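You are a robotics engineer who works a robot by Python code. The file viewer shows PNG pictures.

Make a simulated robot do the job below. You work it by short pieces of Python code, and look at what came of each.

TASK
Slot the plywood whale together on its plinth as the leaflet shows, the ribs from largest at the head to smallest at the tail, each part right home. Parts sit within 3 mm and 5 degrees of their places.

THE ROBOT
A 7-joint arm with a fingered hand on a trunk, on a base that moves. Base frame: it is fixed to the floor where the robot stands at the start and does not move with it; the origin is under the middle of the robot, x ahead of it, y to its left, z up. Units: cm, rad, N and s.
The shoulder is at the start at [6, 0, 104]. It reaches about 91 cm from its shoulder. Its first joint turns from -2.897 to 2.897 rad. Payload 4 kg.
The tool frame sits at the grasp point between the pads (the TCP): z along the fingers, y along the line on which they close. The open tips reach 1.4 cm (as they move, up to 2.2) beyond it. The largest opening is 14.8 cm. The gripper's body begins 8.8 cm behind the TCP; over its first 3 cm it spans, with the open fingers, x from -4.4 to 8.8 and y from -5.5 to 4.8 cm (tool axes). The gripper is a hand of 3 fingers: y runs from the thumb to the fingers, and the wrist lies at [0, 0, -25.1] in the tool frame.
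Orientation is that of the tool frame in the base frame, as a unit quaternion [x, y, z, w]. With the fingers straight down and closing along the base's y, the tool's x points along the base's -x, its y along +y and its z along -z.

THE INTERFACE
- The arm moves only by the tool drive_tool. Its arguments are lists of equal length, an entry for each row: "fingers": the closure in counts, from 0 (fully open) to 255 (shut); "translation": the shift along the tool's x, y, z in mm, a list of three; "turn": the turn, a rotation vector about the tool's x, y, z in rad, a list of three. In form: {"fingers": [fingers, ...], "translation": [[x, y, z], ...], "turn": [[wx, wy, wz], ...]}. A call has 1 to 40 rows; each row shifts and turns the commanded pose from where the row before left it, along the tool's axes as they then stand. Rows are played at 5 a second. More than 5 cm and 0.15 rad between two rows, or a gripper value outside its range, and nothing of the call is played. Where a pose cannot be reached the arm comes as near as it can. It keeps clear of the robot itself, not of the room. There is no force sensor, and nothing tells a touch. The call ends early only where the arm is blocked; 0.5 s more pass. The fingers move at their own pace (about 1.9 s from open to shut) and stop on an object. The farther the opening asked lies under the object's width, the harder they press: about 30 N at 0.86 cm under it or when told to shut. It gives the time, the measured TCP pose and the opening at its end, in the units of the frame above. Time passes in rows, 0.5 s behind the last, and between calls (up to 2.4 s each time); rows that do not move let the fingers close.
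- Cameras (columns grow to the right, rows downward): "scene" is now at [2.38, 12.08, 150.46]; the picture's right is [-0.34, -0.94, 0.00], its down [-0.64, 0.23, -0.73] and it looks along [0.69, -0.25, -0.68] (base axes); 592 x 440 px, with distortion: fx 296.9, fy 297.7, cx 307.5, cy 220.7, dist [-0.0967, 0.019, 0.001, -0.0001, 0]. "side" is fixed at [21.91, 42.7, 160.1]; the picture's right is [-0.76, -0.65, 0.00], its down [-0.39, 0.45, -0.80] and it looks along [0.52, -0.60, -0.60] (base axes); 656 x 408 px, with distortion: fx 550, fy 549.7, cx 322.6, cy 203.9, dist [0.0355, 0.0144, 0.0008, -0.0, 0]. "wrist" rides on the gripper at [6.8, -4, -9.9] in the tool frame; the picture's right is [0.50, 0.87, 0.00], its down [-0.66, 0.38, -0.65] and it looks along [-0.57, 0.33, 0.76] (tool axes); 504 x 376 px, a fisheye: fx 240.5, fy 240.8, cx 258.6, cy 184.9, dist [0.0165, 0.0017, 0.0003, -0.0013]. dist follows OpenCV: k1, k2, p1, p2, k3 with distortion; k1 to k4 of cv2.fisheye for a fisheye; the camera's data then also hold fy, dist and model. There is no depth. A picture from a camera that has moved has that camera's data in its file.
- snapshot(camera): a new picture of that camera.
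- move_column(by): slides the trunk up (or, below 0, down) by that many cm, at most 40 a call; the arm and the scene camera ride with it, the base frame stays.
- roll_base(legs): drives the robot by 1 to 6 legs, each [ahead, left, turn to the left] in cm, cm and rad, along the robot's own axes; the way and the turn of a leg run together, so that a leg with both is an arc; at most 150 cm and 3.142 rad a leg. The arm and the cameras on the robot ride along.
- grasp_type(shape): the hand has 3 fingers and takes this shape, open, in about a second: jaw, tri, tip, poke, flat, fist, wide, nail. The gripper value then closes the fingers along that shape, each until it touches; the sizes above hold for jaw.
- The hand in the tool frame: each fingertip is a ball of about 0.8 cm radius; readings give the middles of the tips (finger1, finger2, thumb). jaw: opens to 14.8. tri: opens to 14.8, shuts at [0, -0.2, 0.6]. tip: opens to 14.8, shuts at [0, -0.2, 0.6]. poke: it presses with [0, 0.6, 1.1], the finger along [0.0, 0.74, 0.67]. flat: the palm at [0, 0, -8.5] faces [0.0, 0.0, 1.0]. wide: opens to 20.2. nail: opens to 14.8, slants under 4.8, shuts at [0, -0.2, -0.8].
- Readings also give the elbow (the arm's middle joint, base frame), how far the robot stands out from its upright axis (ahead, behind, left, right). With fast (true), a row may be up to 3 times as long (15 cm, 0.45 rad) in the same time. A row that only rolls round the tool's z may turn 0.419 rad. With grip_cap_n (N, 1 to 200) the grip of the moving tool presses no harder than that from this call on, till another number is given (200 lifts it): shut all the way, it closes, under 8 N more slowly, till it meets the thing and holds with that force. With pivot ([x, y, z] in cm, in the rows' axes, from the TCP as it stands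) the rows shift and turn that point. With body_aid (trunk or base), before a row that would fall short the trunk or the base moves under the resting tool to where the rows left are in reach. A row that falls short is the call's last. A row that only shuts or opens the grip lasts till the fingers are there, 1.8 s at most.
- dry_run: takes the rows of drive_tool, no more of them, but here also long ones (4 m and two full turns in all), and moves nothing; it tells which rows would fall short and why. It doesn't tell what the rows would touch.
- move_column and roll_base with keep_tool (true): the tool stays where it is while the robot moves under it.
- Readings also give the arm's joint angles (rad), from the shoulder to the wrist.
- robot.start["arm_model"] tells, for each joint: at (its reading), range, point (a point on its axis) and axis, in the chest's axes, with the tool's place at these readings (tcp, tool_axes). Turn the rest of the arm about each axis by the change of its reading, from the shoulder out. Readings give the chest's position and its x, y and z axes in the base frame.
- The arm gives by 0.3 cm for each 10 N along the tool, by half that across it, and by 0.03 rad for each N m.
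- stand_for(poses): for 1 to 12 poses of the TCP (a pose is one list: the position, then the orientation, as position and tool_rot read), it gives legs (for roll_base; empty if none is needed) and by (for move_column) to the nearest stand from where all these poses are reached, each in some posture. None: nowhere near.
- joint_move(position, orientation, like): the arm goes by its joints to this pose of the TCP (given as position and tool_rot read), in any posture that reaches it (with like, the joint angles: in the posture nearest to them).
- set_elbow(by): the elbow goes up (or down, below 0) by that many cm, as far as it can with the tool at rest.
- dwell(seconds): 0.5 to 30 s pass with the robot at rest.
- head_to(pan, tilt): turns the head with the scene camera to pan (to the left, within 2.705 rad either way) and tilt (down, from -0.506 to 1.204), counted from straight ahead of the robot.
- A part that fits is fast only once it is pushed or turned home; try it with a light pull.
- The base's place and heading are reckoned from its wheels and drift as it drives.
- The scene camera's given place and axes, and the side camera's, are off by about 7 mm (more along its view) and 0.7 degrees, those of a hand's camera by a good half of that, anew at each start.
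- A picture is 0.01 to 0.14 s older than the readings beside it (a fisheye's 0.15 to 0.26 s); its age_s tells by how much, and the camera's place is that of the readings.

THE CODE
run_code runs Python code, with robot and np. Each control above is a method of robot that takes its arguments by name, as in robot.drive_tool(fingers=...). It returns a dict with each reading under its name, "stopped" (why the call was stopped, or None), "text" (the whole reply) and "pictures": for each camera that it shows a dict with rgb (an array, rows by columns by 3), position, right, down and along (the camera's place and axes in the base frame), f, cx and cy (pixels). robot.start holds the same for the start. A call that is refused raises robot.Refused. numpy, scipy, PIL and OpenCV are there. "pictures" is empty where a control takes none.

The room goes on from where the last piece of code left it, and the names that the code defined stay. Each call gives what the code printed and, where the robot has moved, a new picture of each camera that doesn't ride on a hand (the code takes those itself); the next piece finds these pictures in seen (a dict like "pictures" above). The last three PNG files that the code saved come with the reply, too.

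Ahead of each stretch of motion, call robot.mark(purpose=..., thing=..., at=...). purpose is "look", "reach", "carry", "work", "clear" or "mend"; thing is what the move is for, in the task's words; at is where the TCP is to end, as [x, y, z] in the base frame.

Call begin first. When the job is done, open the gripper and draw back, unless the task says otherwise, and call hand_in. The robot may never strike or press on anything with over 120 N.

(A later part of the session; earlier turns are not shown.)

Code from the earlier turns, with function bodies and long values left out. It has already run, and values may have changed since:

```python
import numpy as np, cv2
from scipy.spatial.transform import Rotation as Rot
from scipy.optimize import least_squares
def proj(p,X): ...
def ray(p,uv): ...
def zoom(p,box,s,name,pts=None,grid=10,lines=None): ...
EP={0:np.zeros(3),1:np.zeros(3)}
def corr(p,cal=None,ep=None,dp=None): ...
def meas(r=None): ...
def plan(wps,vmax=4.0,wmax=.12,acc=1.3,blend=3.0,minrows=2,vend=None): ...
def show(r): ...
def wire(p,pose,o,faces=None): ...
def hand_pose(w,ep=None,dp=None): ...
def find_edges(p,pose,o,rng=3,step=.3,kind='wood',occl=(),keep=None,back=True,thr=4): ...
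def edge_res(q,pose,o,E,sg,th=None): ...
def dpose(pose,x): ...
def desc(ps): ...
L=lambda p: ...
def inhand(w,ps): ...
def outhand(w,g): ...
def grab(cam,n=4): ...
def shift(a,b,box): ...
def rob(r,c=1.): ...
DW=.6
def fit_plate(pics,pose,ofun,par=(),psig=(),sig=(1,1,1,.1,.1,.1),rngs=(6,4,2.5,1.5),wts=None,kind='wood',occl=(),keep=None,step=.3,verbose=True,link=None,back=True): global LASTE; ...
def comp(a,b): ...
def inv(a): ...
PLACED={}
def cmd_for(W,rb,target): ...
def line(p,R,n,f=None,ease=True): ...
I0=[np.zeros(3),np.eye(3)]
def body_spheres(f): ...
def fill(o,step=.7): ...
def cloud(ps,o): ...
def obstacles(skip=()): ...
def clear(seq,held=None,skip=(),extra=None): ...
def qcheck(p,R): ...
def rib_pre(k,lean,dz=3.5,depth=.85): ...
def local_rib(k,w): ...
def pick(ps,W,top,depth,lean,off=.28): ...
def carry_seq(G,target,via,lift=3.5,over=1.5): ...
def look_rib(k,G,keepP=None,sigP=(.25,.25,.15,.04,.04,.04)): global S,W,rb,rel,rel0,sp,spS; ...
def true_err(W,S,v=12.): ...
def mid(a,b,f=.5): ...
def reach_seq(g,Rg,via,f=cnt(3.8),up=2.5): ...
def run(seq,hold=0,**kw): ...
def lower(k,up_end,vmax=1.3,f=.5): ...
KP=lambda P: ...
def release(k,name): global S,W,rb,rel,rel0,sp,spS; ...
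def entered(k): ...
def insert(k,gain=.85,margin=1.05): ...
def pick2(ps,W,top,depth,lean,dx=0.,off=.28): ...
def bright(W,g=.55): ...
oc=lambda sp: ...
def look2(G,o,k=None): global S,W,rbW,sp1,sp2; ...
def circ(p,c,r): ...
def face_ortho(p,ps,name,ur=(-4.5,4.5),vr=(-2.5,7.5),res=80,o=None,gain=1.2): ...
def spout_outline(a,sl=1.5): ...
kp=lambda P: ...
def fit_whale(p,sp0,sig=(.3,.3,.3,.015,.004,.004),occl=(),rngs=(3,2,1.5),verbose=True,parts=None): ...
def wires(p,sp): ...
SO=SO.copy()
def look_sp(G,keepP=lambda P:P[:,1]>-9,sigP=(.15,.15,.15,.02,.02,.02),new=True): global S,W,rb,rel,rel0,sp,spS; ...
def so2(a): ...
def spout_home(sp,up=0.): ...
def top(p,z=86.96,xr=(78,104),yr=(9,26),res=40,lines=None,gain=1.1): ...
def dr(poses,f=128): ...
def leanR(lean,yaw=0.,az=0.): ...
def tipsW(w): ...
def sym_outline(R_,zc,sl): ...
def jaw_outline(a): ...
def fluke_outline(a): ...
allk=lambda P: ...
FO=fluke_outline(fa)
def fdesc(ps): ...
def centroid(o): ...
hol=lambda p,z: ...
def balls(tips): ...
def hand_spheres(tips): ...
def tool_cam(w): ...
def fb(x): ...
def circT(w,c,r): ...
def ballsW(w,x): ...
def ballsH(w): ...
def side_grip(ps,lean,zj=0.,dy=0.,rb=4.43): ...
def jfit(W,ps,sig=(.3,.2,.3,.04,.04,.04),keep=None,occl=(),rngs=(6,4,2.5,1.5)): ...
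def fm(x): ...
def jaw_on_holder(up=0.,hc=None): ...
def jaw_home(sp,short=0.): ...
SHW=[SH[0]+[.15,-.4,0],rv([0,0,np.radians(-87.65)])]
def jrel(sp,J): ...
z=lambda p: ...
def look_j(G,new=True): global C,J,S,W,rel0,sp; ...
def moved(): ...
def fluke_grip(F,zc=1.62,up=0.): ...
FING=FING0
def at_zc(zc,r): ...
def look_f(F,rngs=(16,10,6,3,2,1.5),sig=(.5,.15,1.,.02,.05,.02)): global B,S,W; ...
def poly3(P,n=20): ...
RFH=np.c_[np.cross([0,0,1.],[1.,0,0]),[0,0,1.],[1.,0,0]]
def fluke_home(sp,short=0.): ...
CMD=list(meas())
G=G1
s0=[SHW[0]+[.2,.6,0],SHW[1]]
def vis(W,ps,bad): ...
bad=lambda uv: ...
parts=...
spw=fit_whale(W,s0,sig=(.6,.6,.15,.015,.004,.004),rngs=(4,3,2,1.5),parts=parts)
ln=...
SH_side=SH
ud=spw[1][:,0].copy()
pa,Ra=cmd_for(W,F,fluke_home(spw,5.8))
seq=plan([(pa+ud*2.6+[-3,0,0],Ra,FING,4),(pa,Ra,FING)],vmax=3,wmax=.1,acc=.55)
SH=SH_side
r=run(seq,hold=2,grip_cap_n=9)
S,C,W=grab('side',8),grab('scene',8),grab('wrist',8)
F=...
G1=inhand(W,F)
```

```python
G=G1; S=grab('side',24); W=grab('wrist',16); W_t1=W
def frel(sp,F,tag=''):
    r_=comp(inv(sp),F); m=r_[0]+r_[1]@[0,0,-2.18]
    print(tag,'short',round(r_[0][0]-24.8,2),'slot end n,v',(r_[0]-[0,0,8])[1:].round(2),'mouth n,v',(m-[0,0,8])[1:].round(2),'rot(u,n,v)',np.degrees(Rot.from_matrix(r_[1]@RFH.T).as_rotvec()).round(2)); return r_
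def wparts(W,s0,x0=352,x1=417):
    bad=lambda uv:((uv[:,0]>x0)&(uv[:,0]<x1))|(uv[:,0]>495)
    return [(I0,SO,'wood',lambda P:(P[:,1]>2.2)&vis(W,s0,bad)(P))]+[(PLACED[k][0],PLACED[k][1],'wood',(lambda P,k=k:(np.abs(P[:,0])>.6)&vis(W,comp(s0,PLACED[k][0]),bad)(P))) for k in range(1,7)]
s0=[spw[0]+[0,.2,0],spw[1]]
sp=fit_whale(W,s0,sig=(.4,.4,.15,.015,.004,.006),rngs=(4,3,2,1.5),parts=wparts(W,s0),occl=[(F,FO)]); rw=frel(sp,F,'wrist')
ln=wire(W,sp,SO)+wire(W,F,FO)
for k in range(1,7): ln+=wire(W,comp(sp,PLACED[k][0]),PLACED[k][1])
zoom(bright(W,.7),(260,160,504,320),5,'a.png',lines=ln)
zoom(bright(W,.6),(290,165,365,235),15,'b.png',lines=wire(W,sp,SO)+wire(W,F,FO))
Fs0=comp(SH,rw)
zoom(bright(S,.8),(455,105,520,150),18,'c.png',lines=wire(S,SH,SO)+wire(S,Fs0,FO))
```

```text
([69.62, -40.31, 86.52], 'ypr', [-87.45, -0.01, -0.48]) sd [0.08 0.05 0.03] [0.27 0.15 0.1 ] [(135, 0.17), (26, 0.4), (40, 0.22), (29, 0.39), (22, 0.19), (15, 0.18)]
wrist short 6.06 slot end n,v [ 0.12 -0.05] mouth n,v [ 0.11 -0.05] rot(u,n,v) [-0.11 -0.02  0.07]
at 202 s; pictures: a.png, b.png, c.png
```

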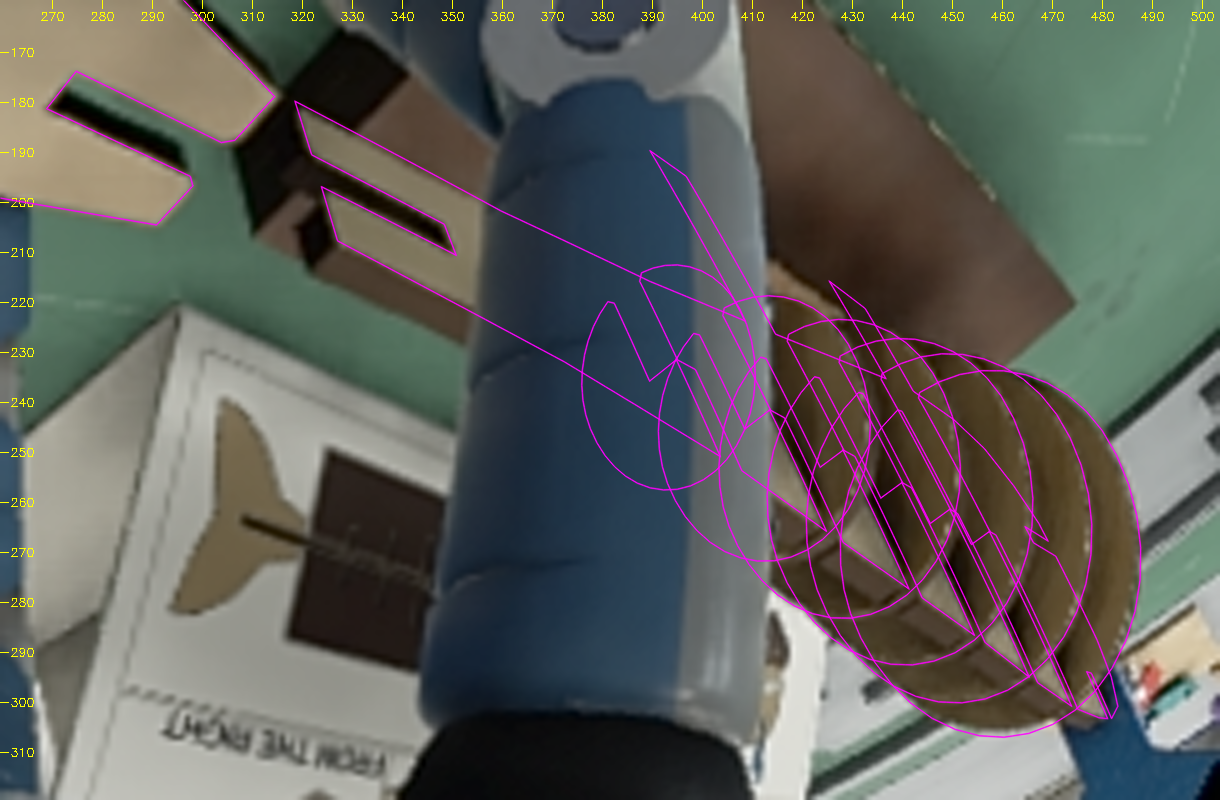

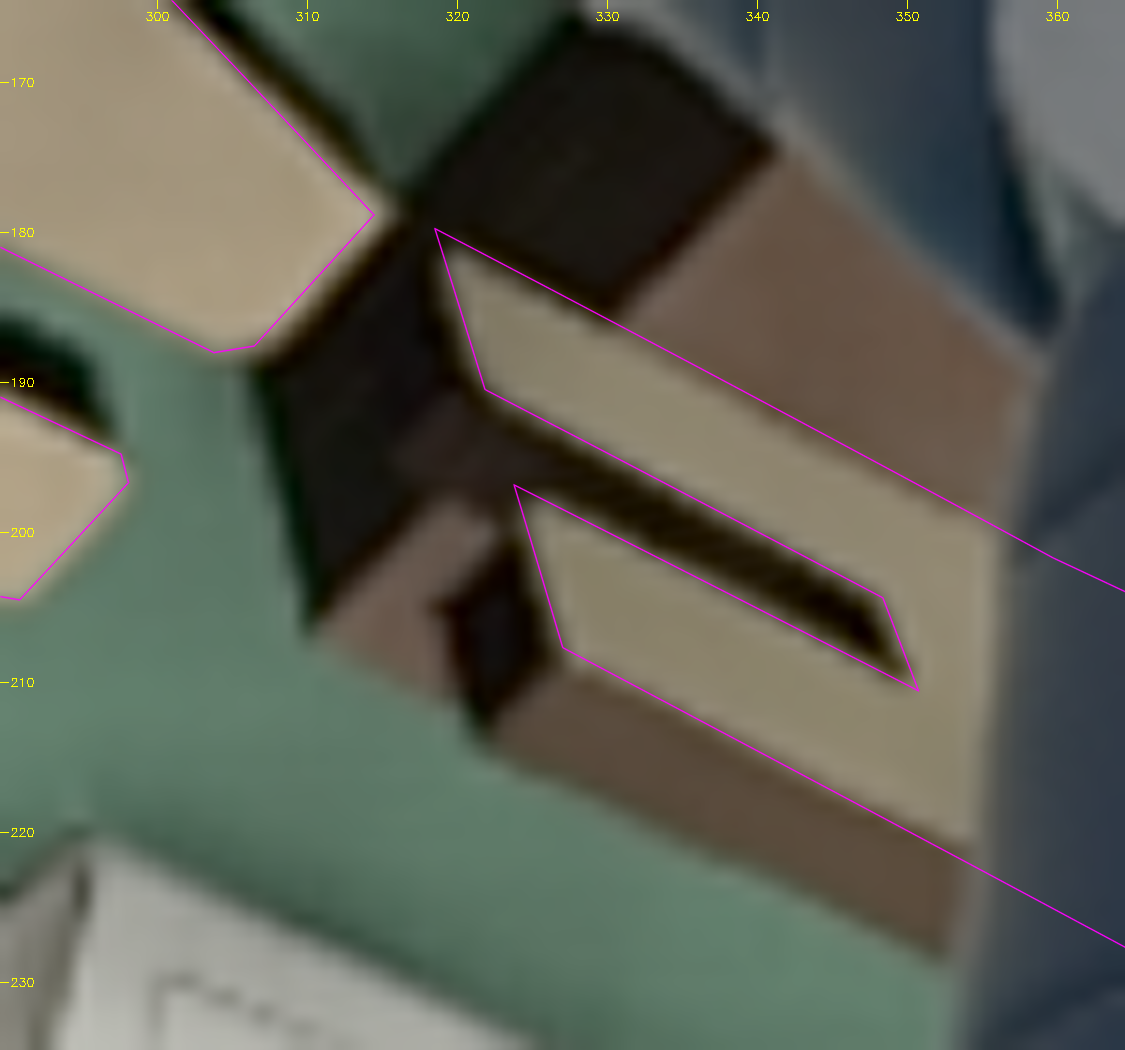

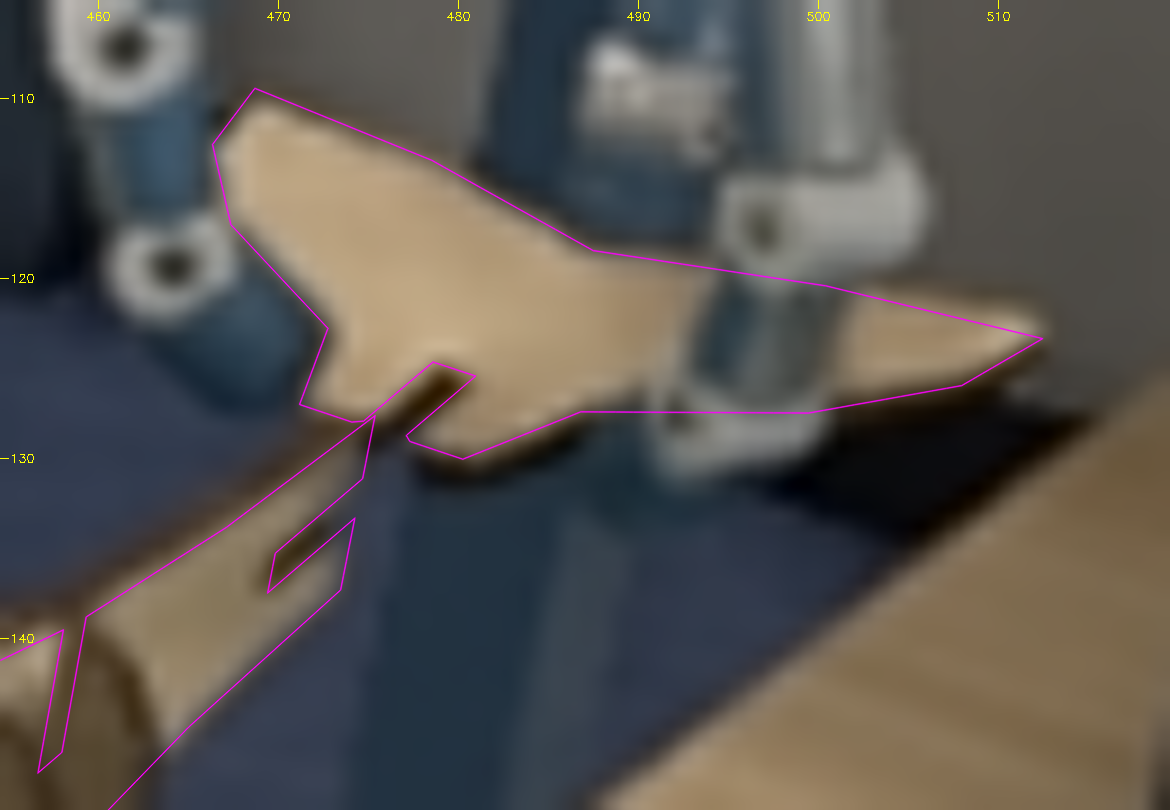

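```python
fk=lambda P:~(((P[:,0]*SGN>2.0)&(P[:,0]*SGN<4.3)&(P[:,1]<3))|((P[:,0]*SGN>.8)&(P[:,0]*SGN<3.4)&(P[:,1]>4)))
SGN=np.sign(Fs0[1][:,0]@[-1,0,0]); print(SGN)
Fs,_=fit_plate([S],Fs0,lambda a:FO,sig=(.3,.1,.3,.004,.06,.01),rngs=(2.5,2,1.5,1.2),step=.1,kind='wood',keep=fk,occl=[(SH,SO)]); print(fdesc(Fs))
tailp=[(I0,SO,'wood',lambda P:P[:,0]>19.5)]
ss=fit_whale(S,SH,sig=(.3,.02,.3,.001,.001,.001),rngs=(2,1.5,1.2),parts=tailp)
frel(SH,Fs,'side/SH'); frel(ss,Fs,'side/tail')
ssall=fit_whale(S,SH,sig=(.3,.02,.3,.001,.004,.004),rngs=(2,1.5,1.2)); frel(ssall,Fs,'side/all')
d=ray(corr(S),proj(corr(S),[Fs[0]]))[0]; print('side ray in spine frame',d@SH[1]); d=F[0]+F[1]@[0,0,-2.8]-corr(W)['position']; print('wrist ray',d/np.linalg.norm(d)@sp[1])
zoom(bright(S,.8),(455,105,520,150),18,'c.png',lines=wire(S,ss,SO)+wire(S,Fs,FO))
print('hand in spine',comp(inv(sp),list(hand_pose(W))))
```

```text
-1.0
d [-0.11  0.    0.05] [ 0.07  1.52 -0.7 ] sd [0.06 0.08 0.15] [0.2  0.6  0.48] par [] [(243, 0.12)]
(array([ 70.7 , -71.85,  94.46]), 'az', np.float64(-86.03), 'pitch', np.float64(0.2), 'roll', np.float64(-0.54))
([69.44, -40.86, 86.43], 'ypr', [-87.61, -0.26, 0.27]) sd [0.17 0.02 0.07] [0.06 0.06 0.06] [(69, 0.14)]
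side/SH short 6.11 slot end n,v [ 0.   -0.04] mouth n,v [-0.06 -0.04] rot(u,n,v) [-0.81  0.05  1.59]
side/tail short 6.25 slot end n,v [-0.  -0.1] mouth n,v [-0.06 -0.1 ] rot(u,n,v) [-0.8   0.05  1.58]
([69.45, -41.08, 86.38], 'ypr', [-87.45, -0.18, 0.28]) sd [0.06 0.02 0.04] [0.06 0.12 0.07] [(271, 0.18), (83, 0.16), (48, 0.08), (35, 0.17), (34, 0.15), (31, 0.06), (20, 0.45)]
side/all short 6.02 slot end n,v [-0.08 -0.01] mouth n,v [-0.14 -0.01] rot(u,n,v) [-0.81 -0.03  1.42]
side ray in spine frame [ 0.83  0.31 -0.47]
wrist ray [-0.51  0.45 -0.73]
hand in spine [array([32.47, -0.04,  8.75]), array([[ 0.01, -1.  ,  0.01],
       [-1.  , -0.01, -0.03],
       [ 0.03, -0.01, -1.  ]])]
at 202 s; pictures: c.png
```

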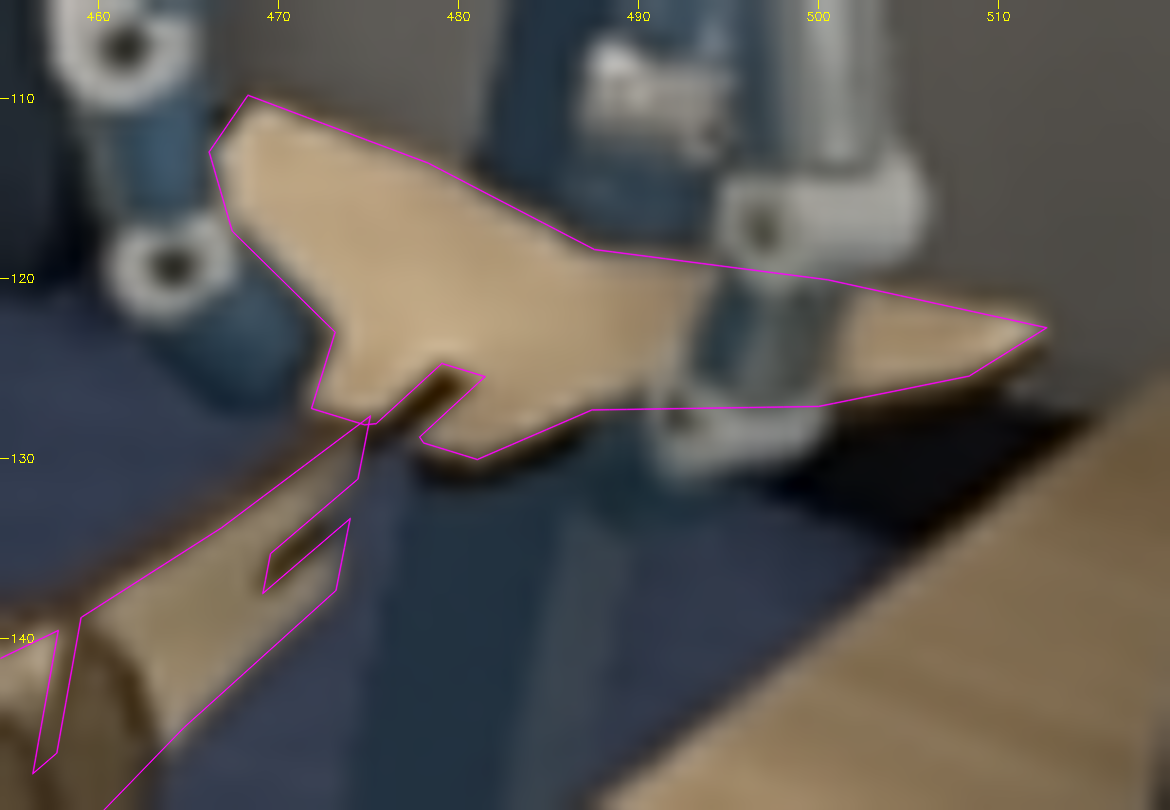

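```python
def joint(W,S,F,sp,ss,rngs=(2.5,1.5,1.5),x0w=352,ws=1.,verbose=True,skeep=None):
    x=np.zeros(16); qW,qS=corr(W),corr(S)
    sg_=np.r_[.2,.2,.2,.03,.03,.03, .3,.3,.2,.008,.004,.006, .2,.02,.2, .008]
    def unp(x):
        F_=dpose(F,x[:6]); s_=dpose(sp,x[6:12]); q_=dpose(ss,np.r_[x[12:15],0,0,0]); return F_,s_,q_,comp(q_,comp(inv(s_),F_)),FO*(1+x[15])
    for rg in rngs:
        F_,s_,q_,Fs_,o=unp(x); allp=[(I0,SO)]+list(PLACED.values())
        L=[('F',0,None,None,find_edges(W,F_,o,rg,.12,'wood',[(s_,SO)]),1.)]
        L+=[('F',1,None,None,find_edges(S,Fs_,o,min(rg,2),.2,'wood',[(q_,SO)],skeep or fk),ws)]
        for r_,o_,kd,kp_ in wparts(W,s_,x0w):
            L.append(('s',0,r_,o_,find_edges(W,comp(s_,r_),o_,rg,.12 if o_ is SO else .3,kd,[(F_,o)]+[(comp(s_,a),b) for a,b in allp if b is not o_],kp_),1.))
        L.append(('s',1,I0,SO,find_edges(S,q_,SO,min(rg,2),.2,'wood',[(Fs_,o)]+[(comp(q_,a),b) for a,b in allp if b is not SO],lambda P:P[:,0]>9),ws))
        for k in (4,5,6):
            r_,o_=PLACED[k]; L.append(('s',1,r_,o_,find_edges(S,comp(q_,r_),o_,min(rg,2),.3,'wood',[(comp(q_,a),b) for a,b in allp if b is not o_],lambda P:np.abs(P[:,0])>.6),ws))
        def res(x):
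            F_,s_,q_,Fs_,o=unp(x); out=[]
            for kd,c,r_,o_,(E,sg),w in L:
                if not len(E): out.append(np.zeros(0)); continue
                ps=((F_,Fs_)[c] if kd=='F' else comp((s_,q_)[c],r_)); out.append(edge_res((qW,qS)[c],ps,o if kd=='F' else o_,E,sg))
            return out
        f=lambda x:np.concatenate([DW*l[5]*rob(e/.5,max(1,rg/2)) for e,l in zip(res(x),L)]+[x/sg_])
        s=least_squares(f,x,x_scale=sg_); x=s.x
    F_,s_,q_,Fs_,o=unp(x)
    if verbose:
        cov=np.linalg.inv(s.jac.T@s.jac); g=lambda x:(lambda u:(lambda r_:r_[0]+r_[1]@[0,0,-2.18])(comp(inv(u[1]),u[0])))(unp(x))
        Jm=np.array([(g(x+1e-5*np.eye(16)[i])-g(x))/1e-5 for i in range(16)]).T
        print('scale',round(1+x[15],4),'sd mouth',np.sqrt(np.diag(Jm@cov@Jm.T)).round(3),[(len(e),round(float(np.median(np.abs(e))),2)) for e in res(x) if len(e)]); frel(s_,F_,'joint'); print(desc(s_),desc(q_))
    return F_,s_,q_,Fs_,o
Fj,spj,ssj,Fsj,oj=joint(W,S,F,sp,SH)
_=joint(W,S,F,sp,SH,ws=2.5)
zoom(bright(S,.8),(455,105,520,150),18,'c.png',lines=wire(S,ssj,SO)+wire(S,Fsj,oj))
zoom(bright(W,.6),(260,160,365,235),11,'b.png',lines=wire(W,spj,SO)+wire(W,Fj,oj))
```

```text
scale 1.0005 sd mouth [0.03 0.03 0.04] [(209, 0.22), (121, 0.33), (282, 0.17), (21, 0.54), (28, 0.25), (28, 0.39), (20, 0.21), (9, 0.21), (176, 0.18), (33, 0.17), (20, 0.12), (20, 0.47)]
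joint short 6.06 slot end n,v [ 0.1  -0.03] mouth n,v [ 0.1  -0.04] rot(u,n,v) [-0.59 -0.26  0.13]
([69.66, -40.29, 86.54], 'ypr', [-87.45, 0.04, -0.31]) ([69.45, -40.99, 86.4], 'ypr', [-87.62, -0.26, 0.28])
scale 0.9978 sd mouth [0.02 0.01 0.02] [(208, 0.24), (120, 0.15), (277, 0.15), (21, 0.5), (28, 0.36), (29, 0.45), (21, 0.31), (10, 0.52), (175, 0.18), (33, 0.17), (20, 0.13), (20, 0.46)]
joint short 6.09 slot end n,v [ 0.03 -0.07] mouth n,v [ 0.02 -0.07] rot(u,n,v) [-1.43 -0.05  0.35]
([69.74, -40.28, 86.52], 'ypr', [-87.45, -0.16, 0.07]) ([69.45, -40.99, 86.42], 'ypr', [-87.62, -0.26, 0.28])
at 202 s; pictures: c.png, b.png
```

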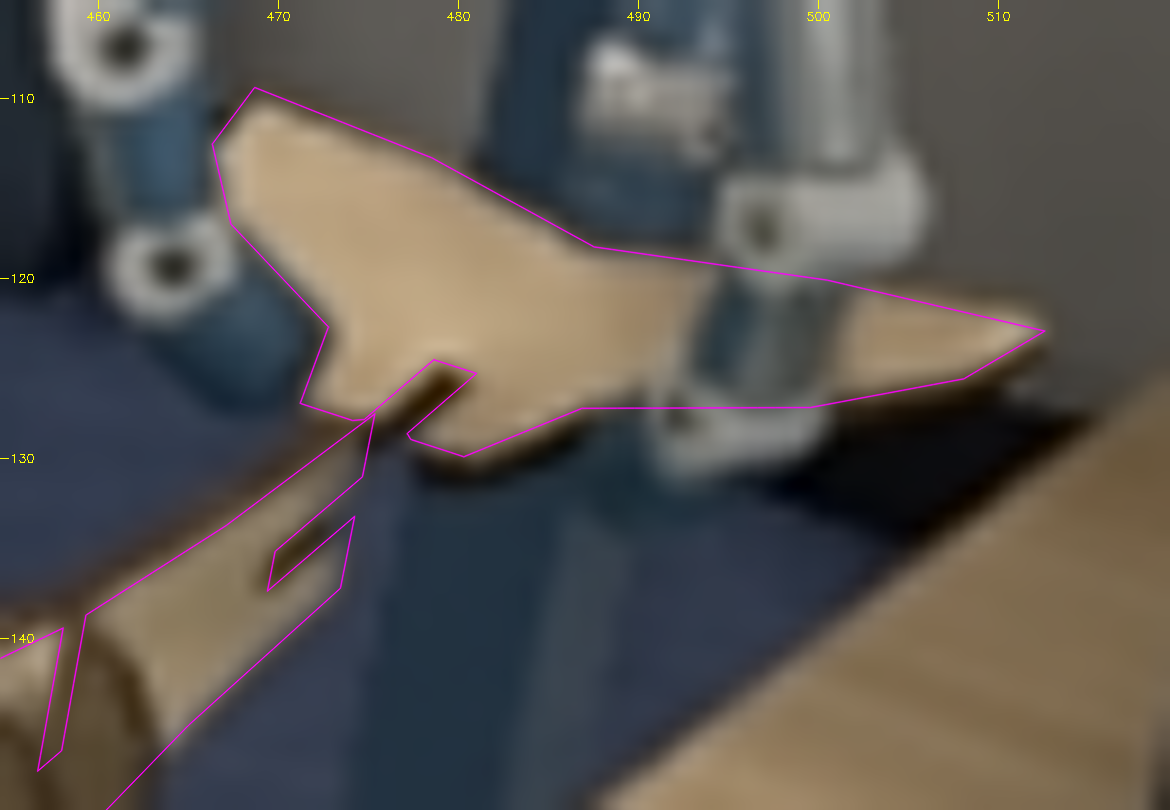

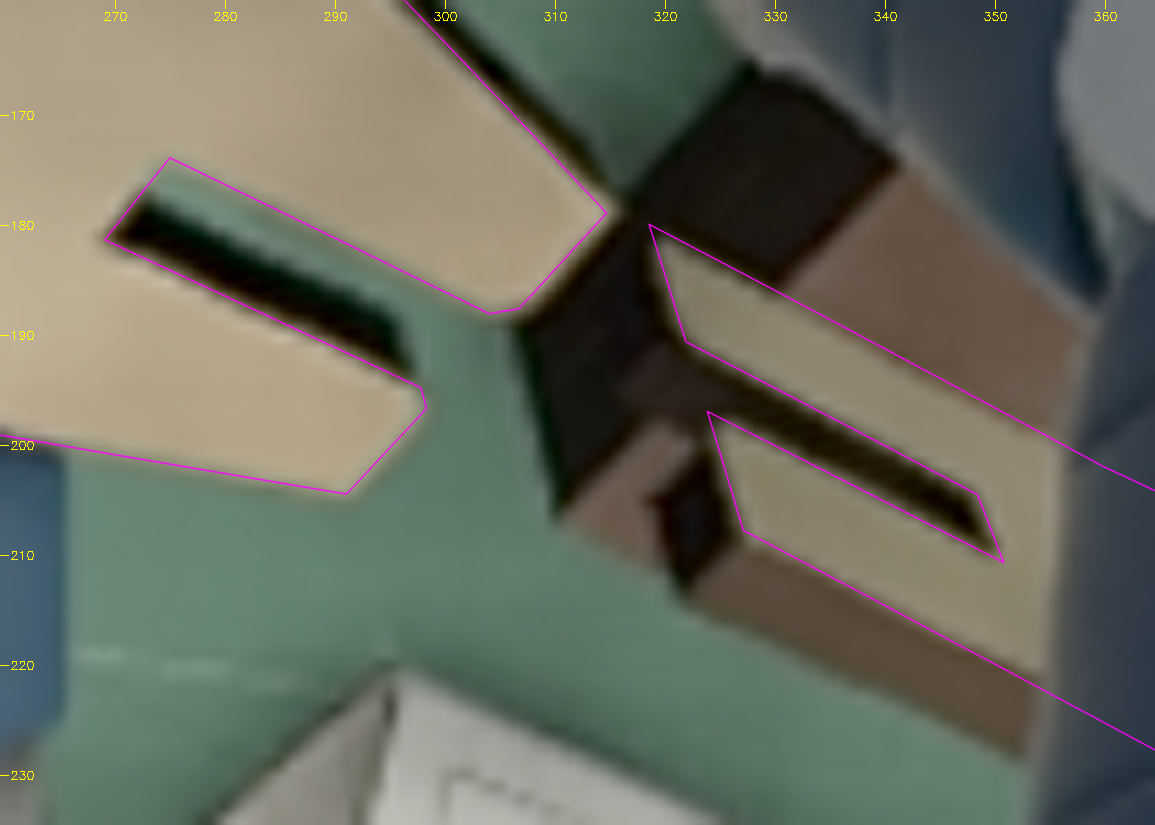

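```python
F2,sp2,ss2,_,_=joint(W,S,F,sp,SH,ws=1.8); F,sp,ss=F2,sp2,ss2; G=inhand(W,F); ud=sp[1][:,0].copy(); ud[2]=0; S_f=S
pc,Rc=cmd_for(W,F,fluke_home(sp,4.95)); print(pc-CMD[0],np.degrees(Rot.from_matrix(Rc@CMD[1].T).as_rotvec()))
robot.mark(purpose='carry',thing='fluke',at=cmd_for(W,F,fluke_home(sp))[0].tolist())
r=run(line(pc,Rc,3),hold=2,grip_cap_n=9)
def look_t(ws=1.8,pics=True):
    global S,W,F,sp,ss,Fs,oj
    S,W=grab('side',24),grab('wrist',16)
    F,sp,ss,Fs,oj=joint(W,S,outhand(W,G),sp,ss,rngs=(4,2.5,1.5,1.5),ws=ws)
    print('in hand',inhand(W,F)[0],'whale in side cam:',[shift(S_f,S,b)[0] for b in ((392,136,432,170),(428,145,462,190),(400,205,470,240))])
    if pics:
        zoom(bright(S,.8),(445,105,520,160),15,'c.png',lines=wire(S,ss,SO)+wire(S,Fs,oj))
        zoom(bright(W,.6),(250,150,365,235),10,'b.png',lines=wire(W,sp,SO)+wire(W,F,oj))
look_t()
```

```text
scale 0.9982 sd mouth [0.02 0.02 0.03] [(206, 0.23), (121, 0.29), (278, 0.18), (21, 0.52), (28, 0.29), (28, 0.32), (20, 0.2), (9, 0.3), (176, 0.19), (33, 0.17), (20, 0.11), (20, 0.47)]
joint short 6.06 slot end n,v [ 0.08 -0.04] mouth n,v [ 0.07 -0.05] rot(u,n,v) [-0.99 -0.09  0.31]
([69.7, -40.31, 86.53], 'ypr', [-87.49, -0.07, -0.13]) ([69.45, -41.0, 86.4], 'ypr', [-87.62, -0.26, 0.28])
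[-0.15  1.1   0.04] [ 0.14 -0.98 -0.31]
t 202.9 pos [ 71.01 -71.77  95.22] err [-0.01 -0.02 -0.  ] rot err [-0.19  0.05 -0.04] open 5.01 stopped None
 tips [[2.7, 1.43, 0.48], [-2.79, 1.35, 0.55], [-0.04, -3.38, 0.6]] q [-0.079, 1.016, -0.789, 1.197, 0.684, 1.201, -2.33] chest [10.43, -52.09, 113.84]
scale 0.9976 sd mouth [0.02 0.02 0.03] [(209, 0.22), (104, 0.19), (304, 0.18), (18, 0.67), (31, 0.37), (29, 0.46), (20, 0.38), (6, 0.33), (183, 0.18), (33, 0.16), (20, 0.11), (20, 0.46)]
joint short 4.92 slot end n,v [-0.07 -0.06] mouth n,v [-0.07 -0.07] rot(u,n,v) [-0.23 -0.08 -0.01]
([69.86, -40.44, 86.45], 'ypr', [-87.54, -0.17, 0.22]) ([69.45, -40.98, 86.42], 'ypr', [-87.62, -0.26, 0.28])
in hand [-0.16  1.62  0.74] whale in side cam: [array([-0.01,  0.01]), array([-0.  ,  0.01]), array([-0.  ,  0.01])]
at 203 s; pictures: scene, side, c.png, b.png
```

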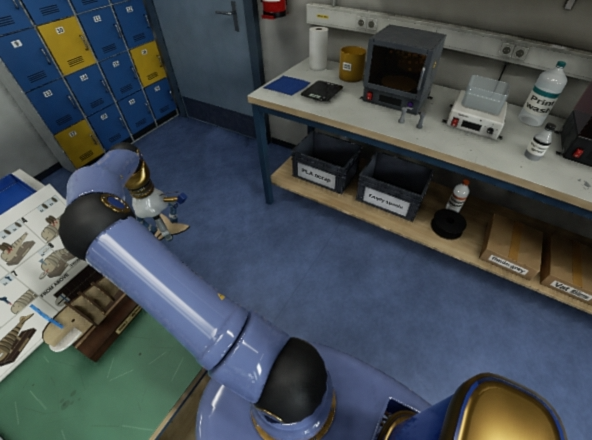

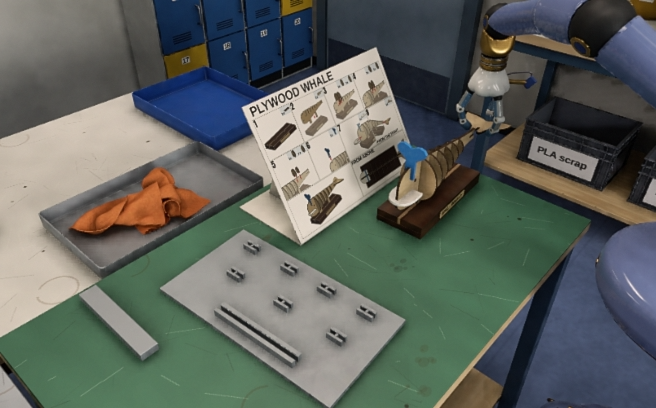

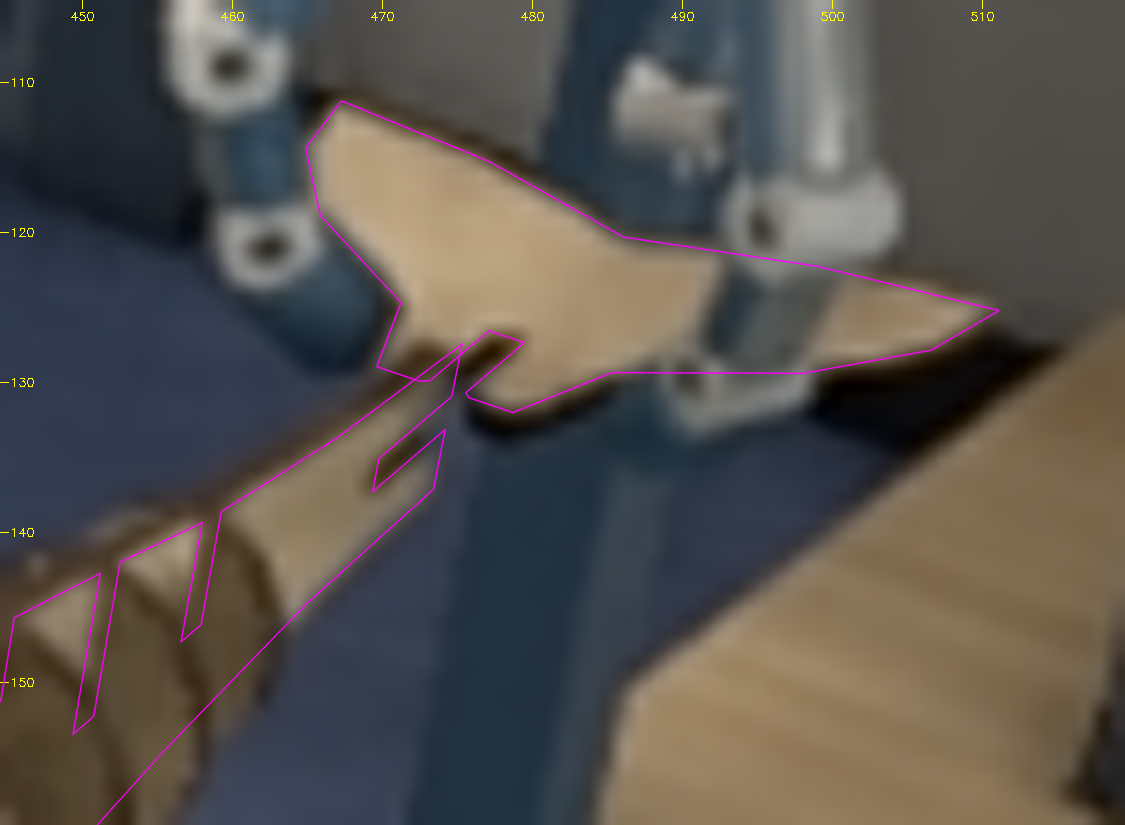

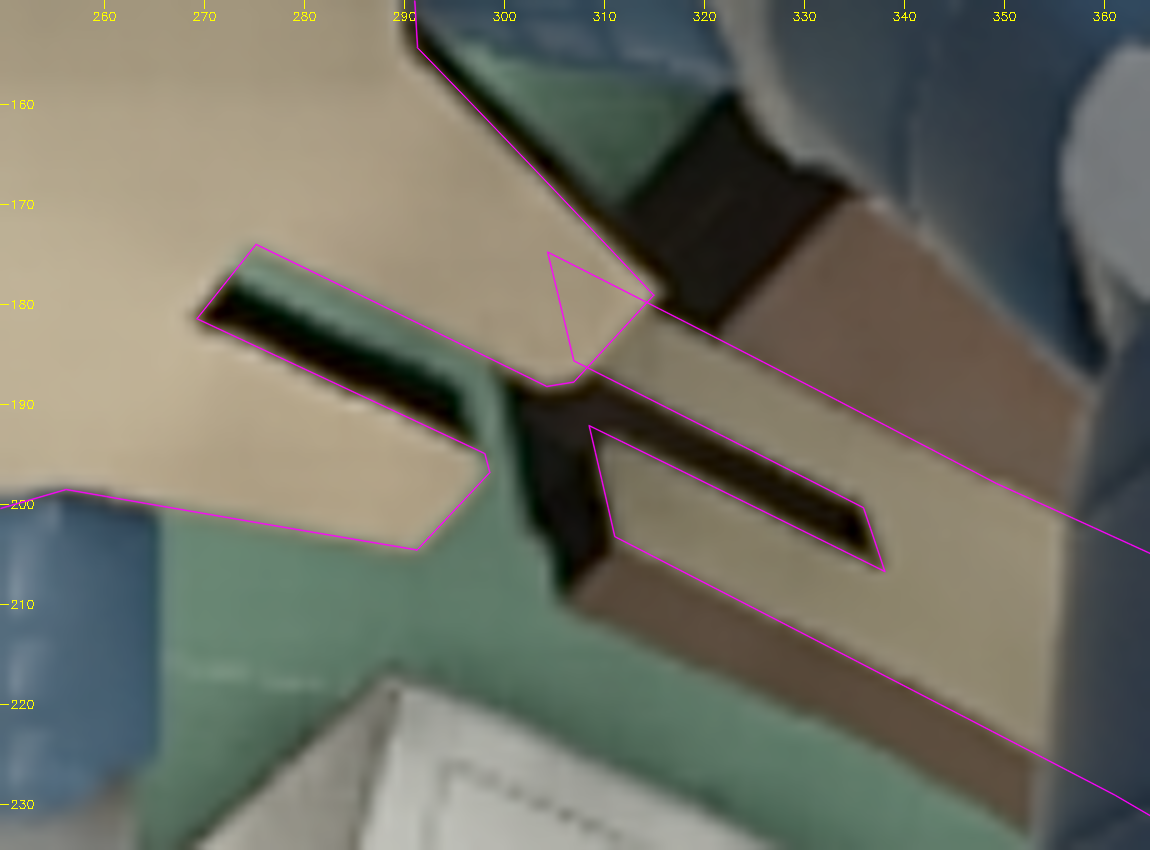

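```python
rel_=comp(inv(sp),F)
d=sp[1]@(np.array([24.8+2.9,0,8.0])-rel_[0]); d[2]+=0.0; print(d)
p0=CMD[0].copy(); lat=d-ud*(d@ud)
seq=[(p0+lat+ud*(d@ud)*t,CMD[1],FING) for t in (.1,.3,.55,.8,1.)]
r=run(seq,hold=2,grip_cap_n=9)
sp=[sp[0],sp[1]]
look_t()
```

```text
[-0.02  2.02  0.06]
t 204.3 pos [ 71.   -69.88  95.03] err [-0.   -0.16 -0.25] rot err [-0.3   0.05 -0.04] open 5.01 stopped None
 tips [[2.7, 1.43, 0.48], [-2.79, 1.35, 0.55], [-0.04, -3.38, 0.6]] q [-0.119, 0.997, -0.785, 1.232, 0.677, 1.183, -2.306] chest [10.44, -52.09, 113.84]
scale 1.0 sd mouth [0.02 0.02 0.03] [(174, 0.25), (96, 0.18), (275, 0.23), (18, 0.58), (34, 0.67), (28, 0.37), (18, 0.37), (185, 0.24), (33, 0.12), (20, 0.13), (20, 0.34)]
joint short 3.09 slot end n,v [0.1 0. ] mouth n,v [ 0.1  -0.01] rot(u,n,v) [-0.05 -0.4  -0.02]
([69.77, -40.26, 86.38], 'ypr', [-87.6, -0.01, 0.04]) ([69.45, -41.05, 86.36], 'ypr', [-87.62, -0.26, 0.28])
in hand [-0.18  1.63  0.77] whale in side cam: [array([-0.07,  0.  ]), array([-0.02,  0.01]), array([-0.  , -0.04])]
at 204 s; pictures: scene, side, c.png, b.png
```

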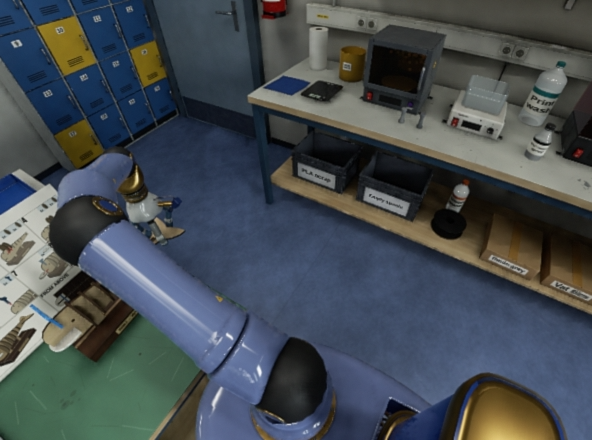

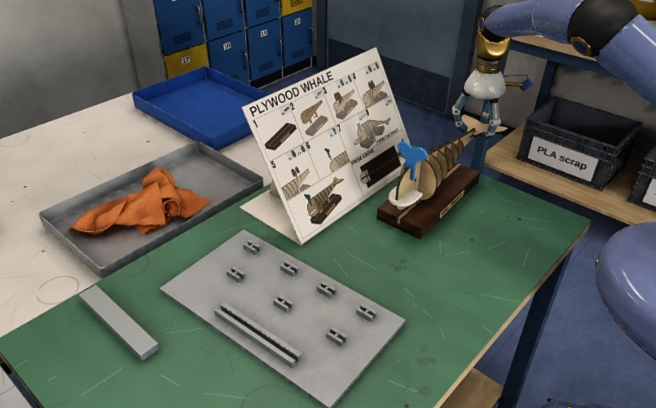

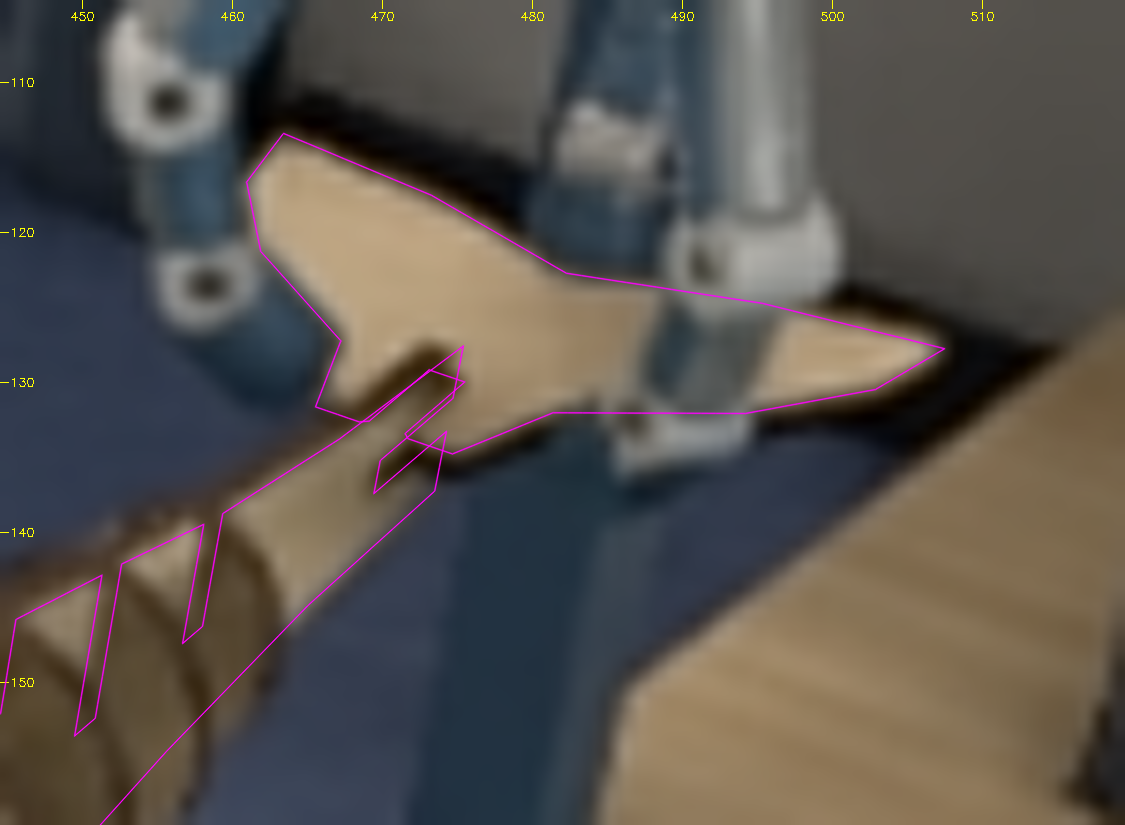

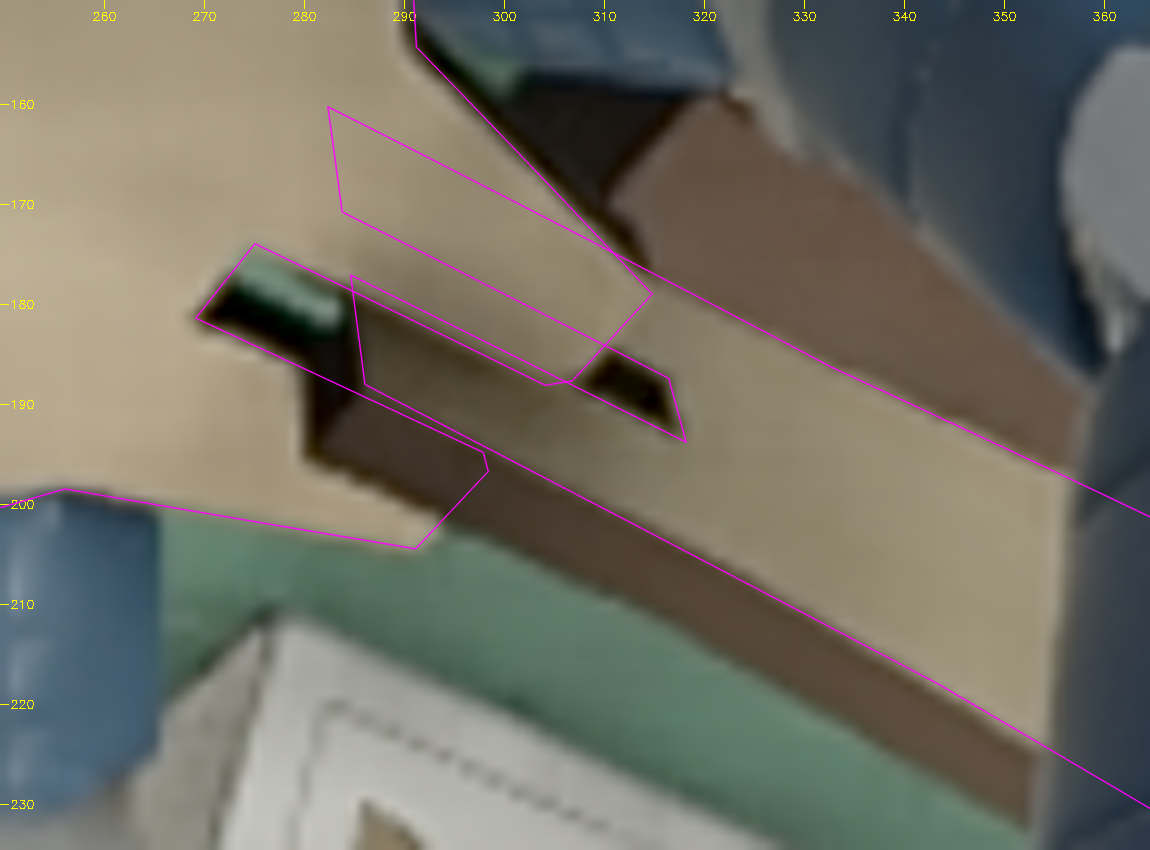

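```python
nd=sp[1][:,1].copy(); p0=CMD[0].copy()
seq=[(p0-nd*.08-ud*1.3*t,CMD[1],FING) for t in (.25,.5,.75,1.)]
robot.mark(purpose='work',thing='fluke',at=(p0-ud*3.09).tolist())
r=run(seq,hold=2,grip_cap_n=9)
look_t()
```

```text
t 205.6 pos [ 70.87 -68.6   95.21] err [ 0.   -0.17 -0.07] rot err [-0.3   0.05  0.07] open 5.01 stopped None
 tips [[2.7, 1.43, 0.48], [-2.79, 1.35, 0.55], [-0.04, -3.38, 0.6]] q [-0.161, 0.993, -0.808, 1.265, 0.696, 1.176, -2.304] chest [10.38, -52.29, 113.94]
scale 0.9983 sd mouth [0.02 0.02 0.03] [(161, 0.22), (104, 0.13), (299, 0.27), (26, 0.68), (29, 0.44), (25, 0.39), (18, 0.22), (186, 0.25), (33, 0.18), (19, 0.17), (20, 0.21)]
joint short 1.84 slot end n,v [ 0.03 -0.09] mouth n,v [ 0.02 -0.11] rot(u,n,v) [-0.18 -0.46  0.06]
([69.77, -40.26, 86.48], 'ypr', [-87.53, -0.09, 0.21]) ([69.45, -41.08, 86.34], 'ypr', [-87.62, -0.26, 0.28])
in hand [-0.16  1.63  0.77] whale in side cam: [array([-0.13,  0.1 ]), array([-0.11,  0.11]), array([-0.06,  0.05])]
at 206 s; pictures: scene, side, c.png, b.png
```

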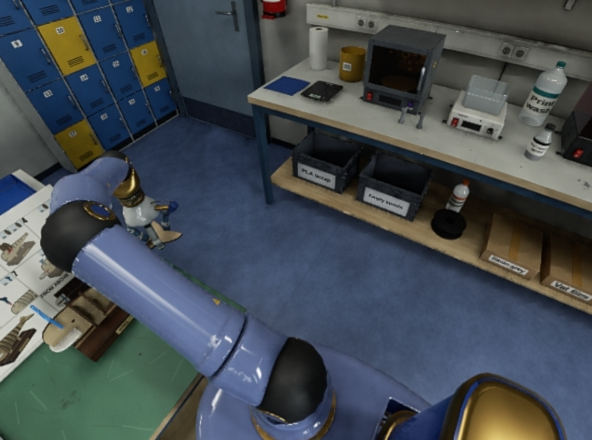

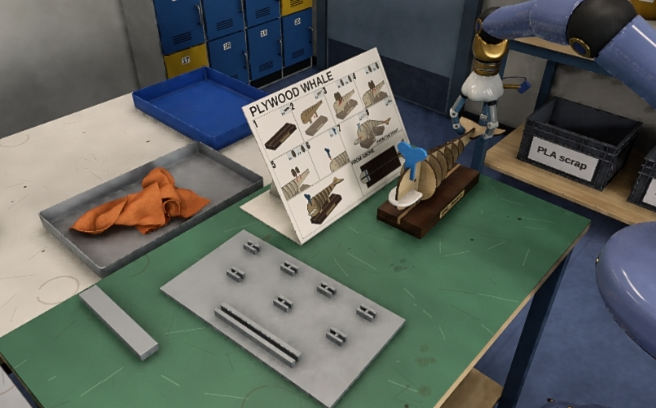

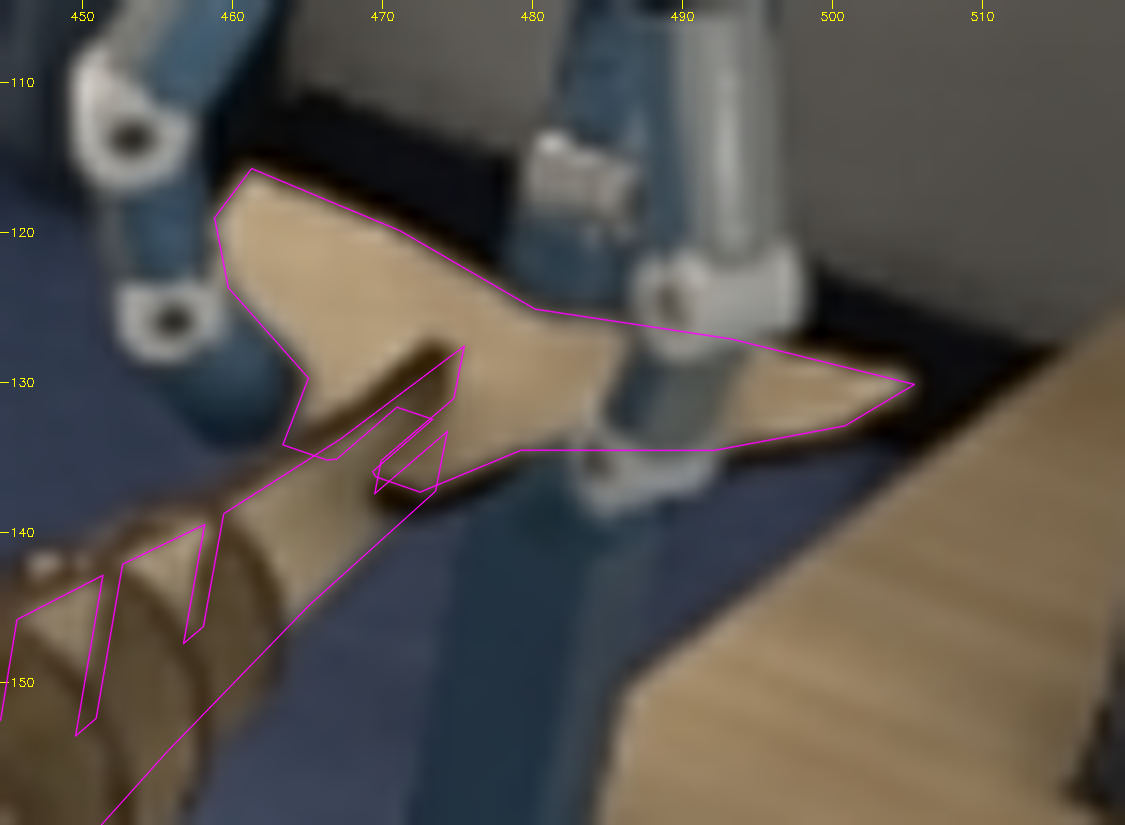

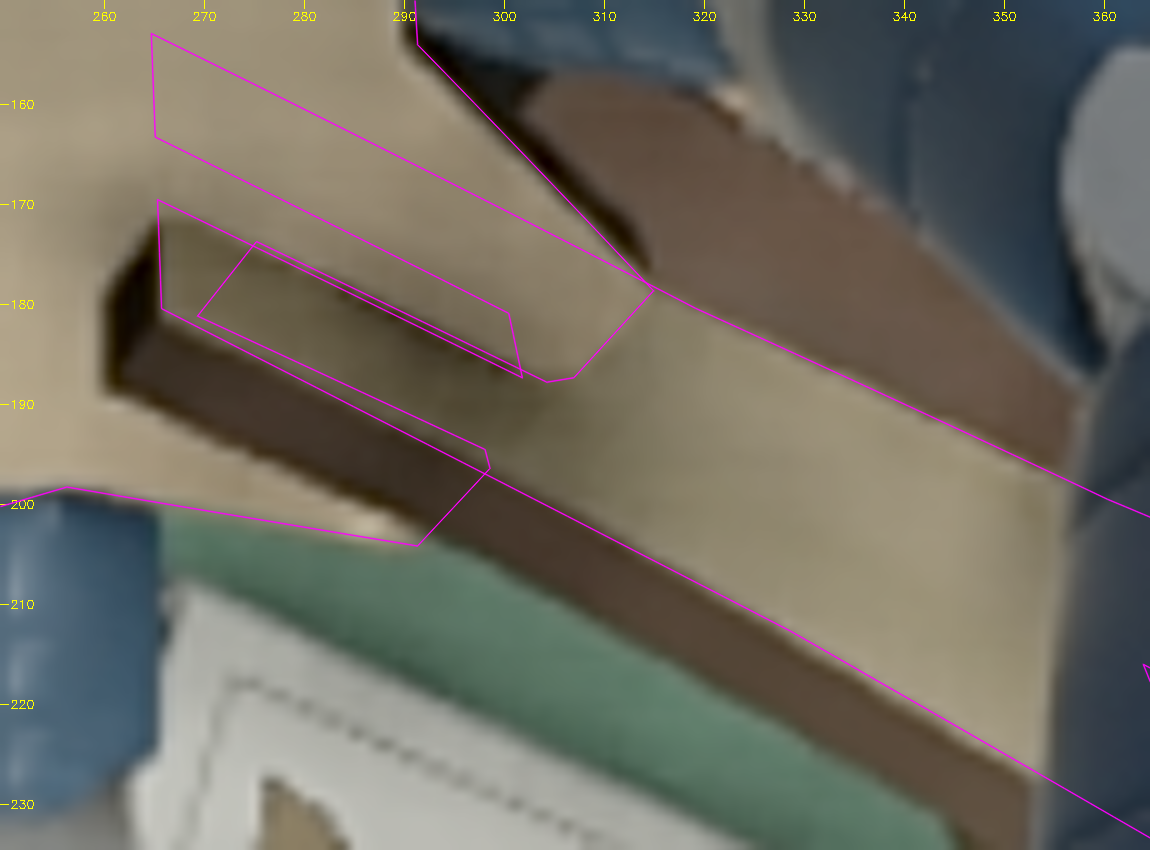

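```python
p0=CMD[0].copy()
seq=[(p0-ud*1.2*t,CMD[1],FING) for t in (.25,.5,.75,1.)]
r=run(seq,hold=2,grip_cap_n=9)
look_t()
```

```text
t 206.9 pos [ 70.76 -67.29  95.23] err [-0.05 -0.06 -0.05] rot err [-0.3   0.05 -0.04] open 5.01 stopped None
 tips [[2.7, 1.43, 0.48], [-2.79, 1.35, 0.55], [-0.04, -3.38, 0.6]] q [-0.188, 0.979, -0.806, 1.292, 0.691, 1.164, -2.288] chest [10.38, -52.29, 113.94]
scale 0.9987 sd mouth [0.02 0.02 0.03] [(163, 0.2), (108, 0.14), (297, 0.24), (37, 0.58), (31, 0.58), (24, 0.35), (12, 0.41), (1, 1.17), (176, 0.21), (33, 0.19), (17, 0.18), (20, 0.26)]
joint short 0.66 slot end n,v [ 0.   -0.08] mouth n,v [ 0.  -0.1] rot(u,n,v) [-0.6  -0.48 -0.08]
([69.76, -40.2, 86.47], 'ypr', [-87.52, -0.21, 0.52]) ([69.45, -41.3, 86.21], 'ypr', [-87.62, -0.26, 0.28])
in hand [-0.16  1.63  0.77] whale in side cam: [array([0.08, 0.19]), array([0.24, 0.16]), array([-0.12,  0.3 ])]
at 207 s; pictures: scene, side, c.png, b.png
```

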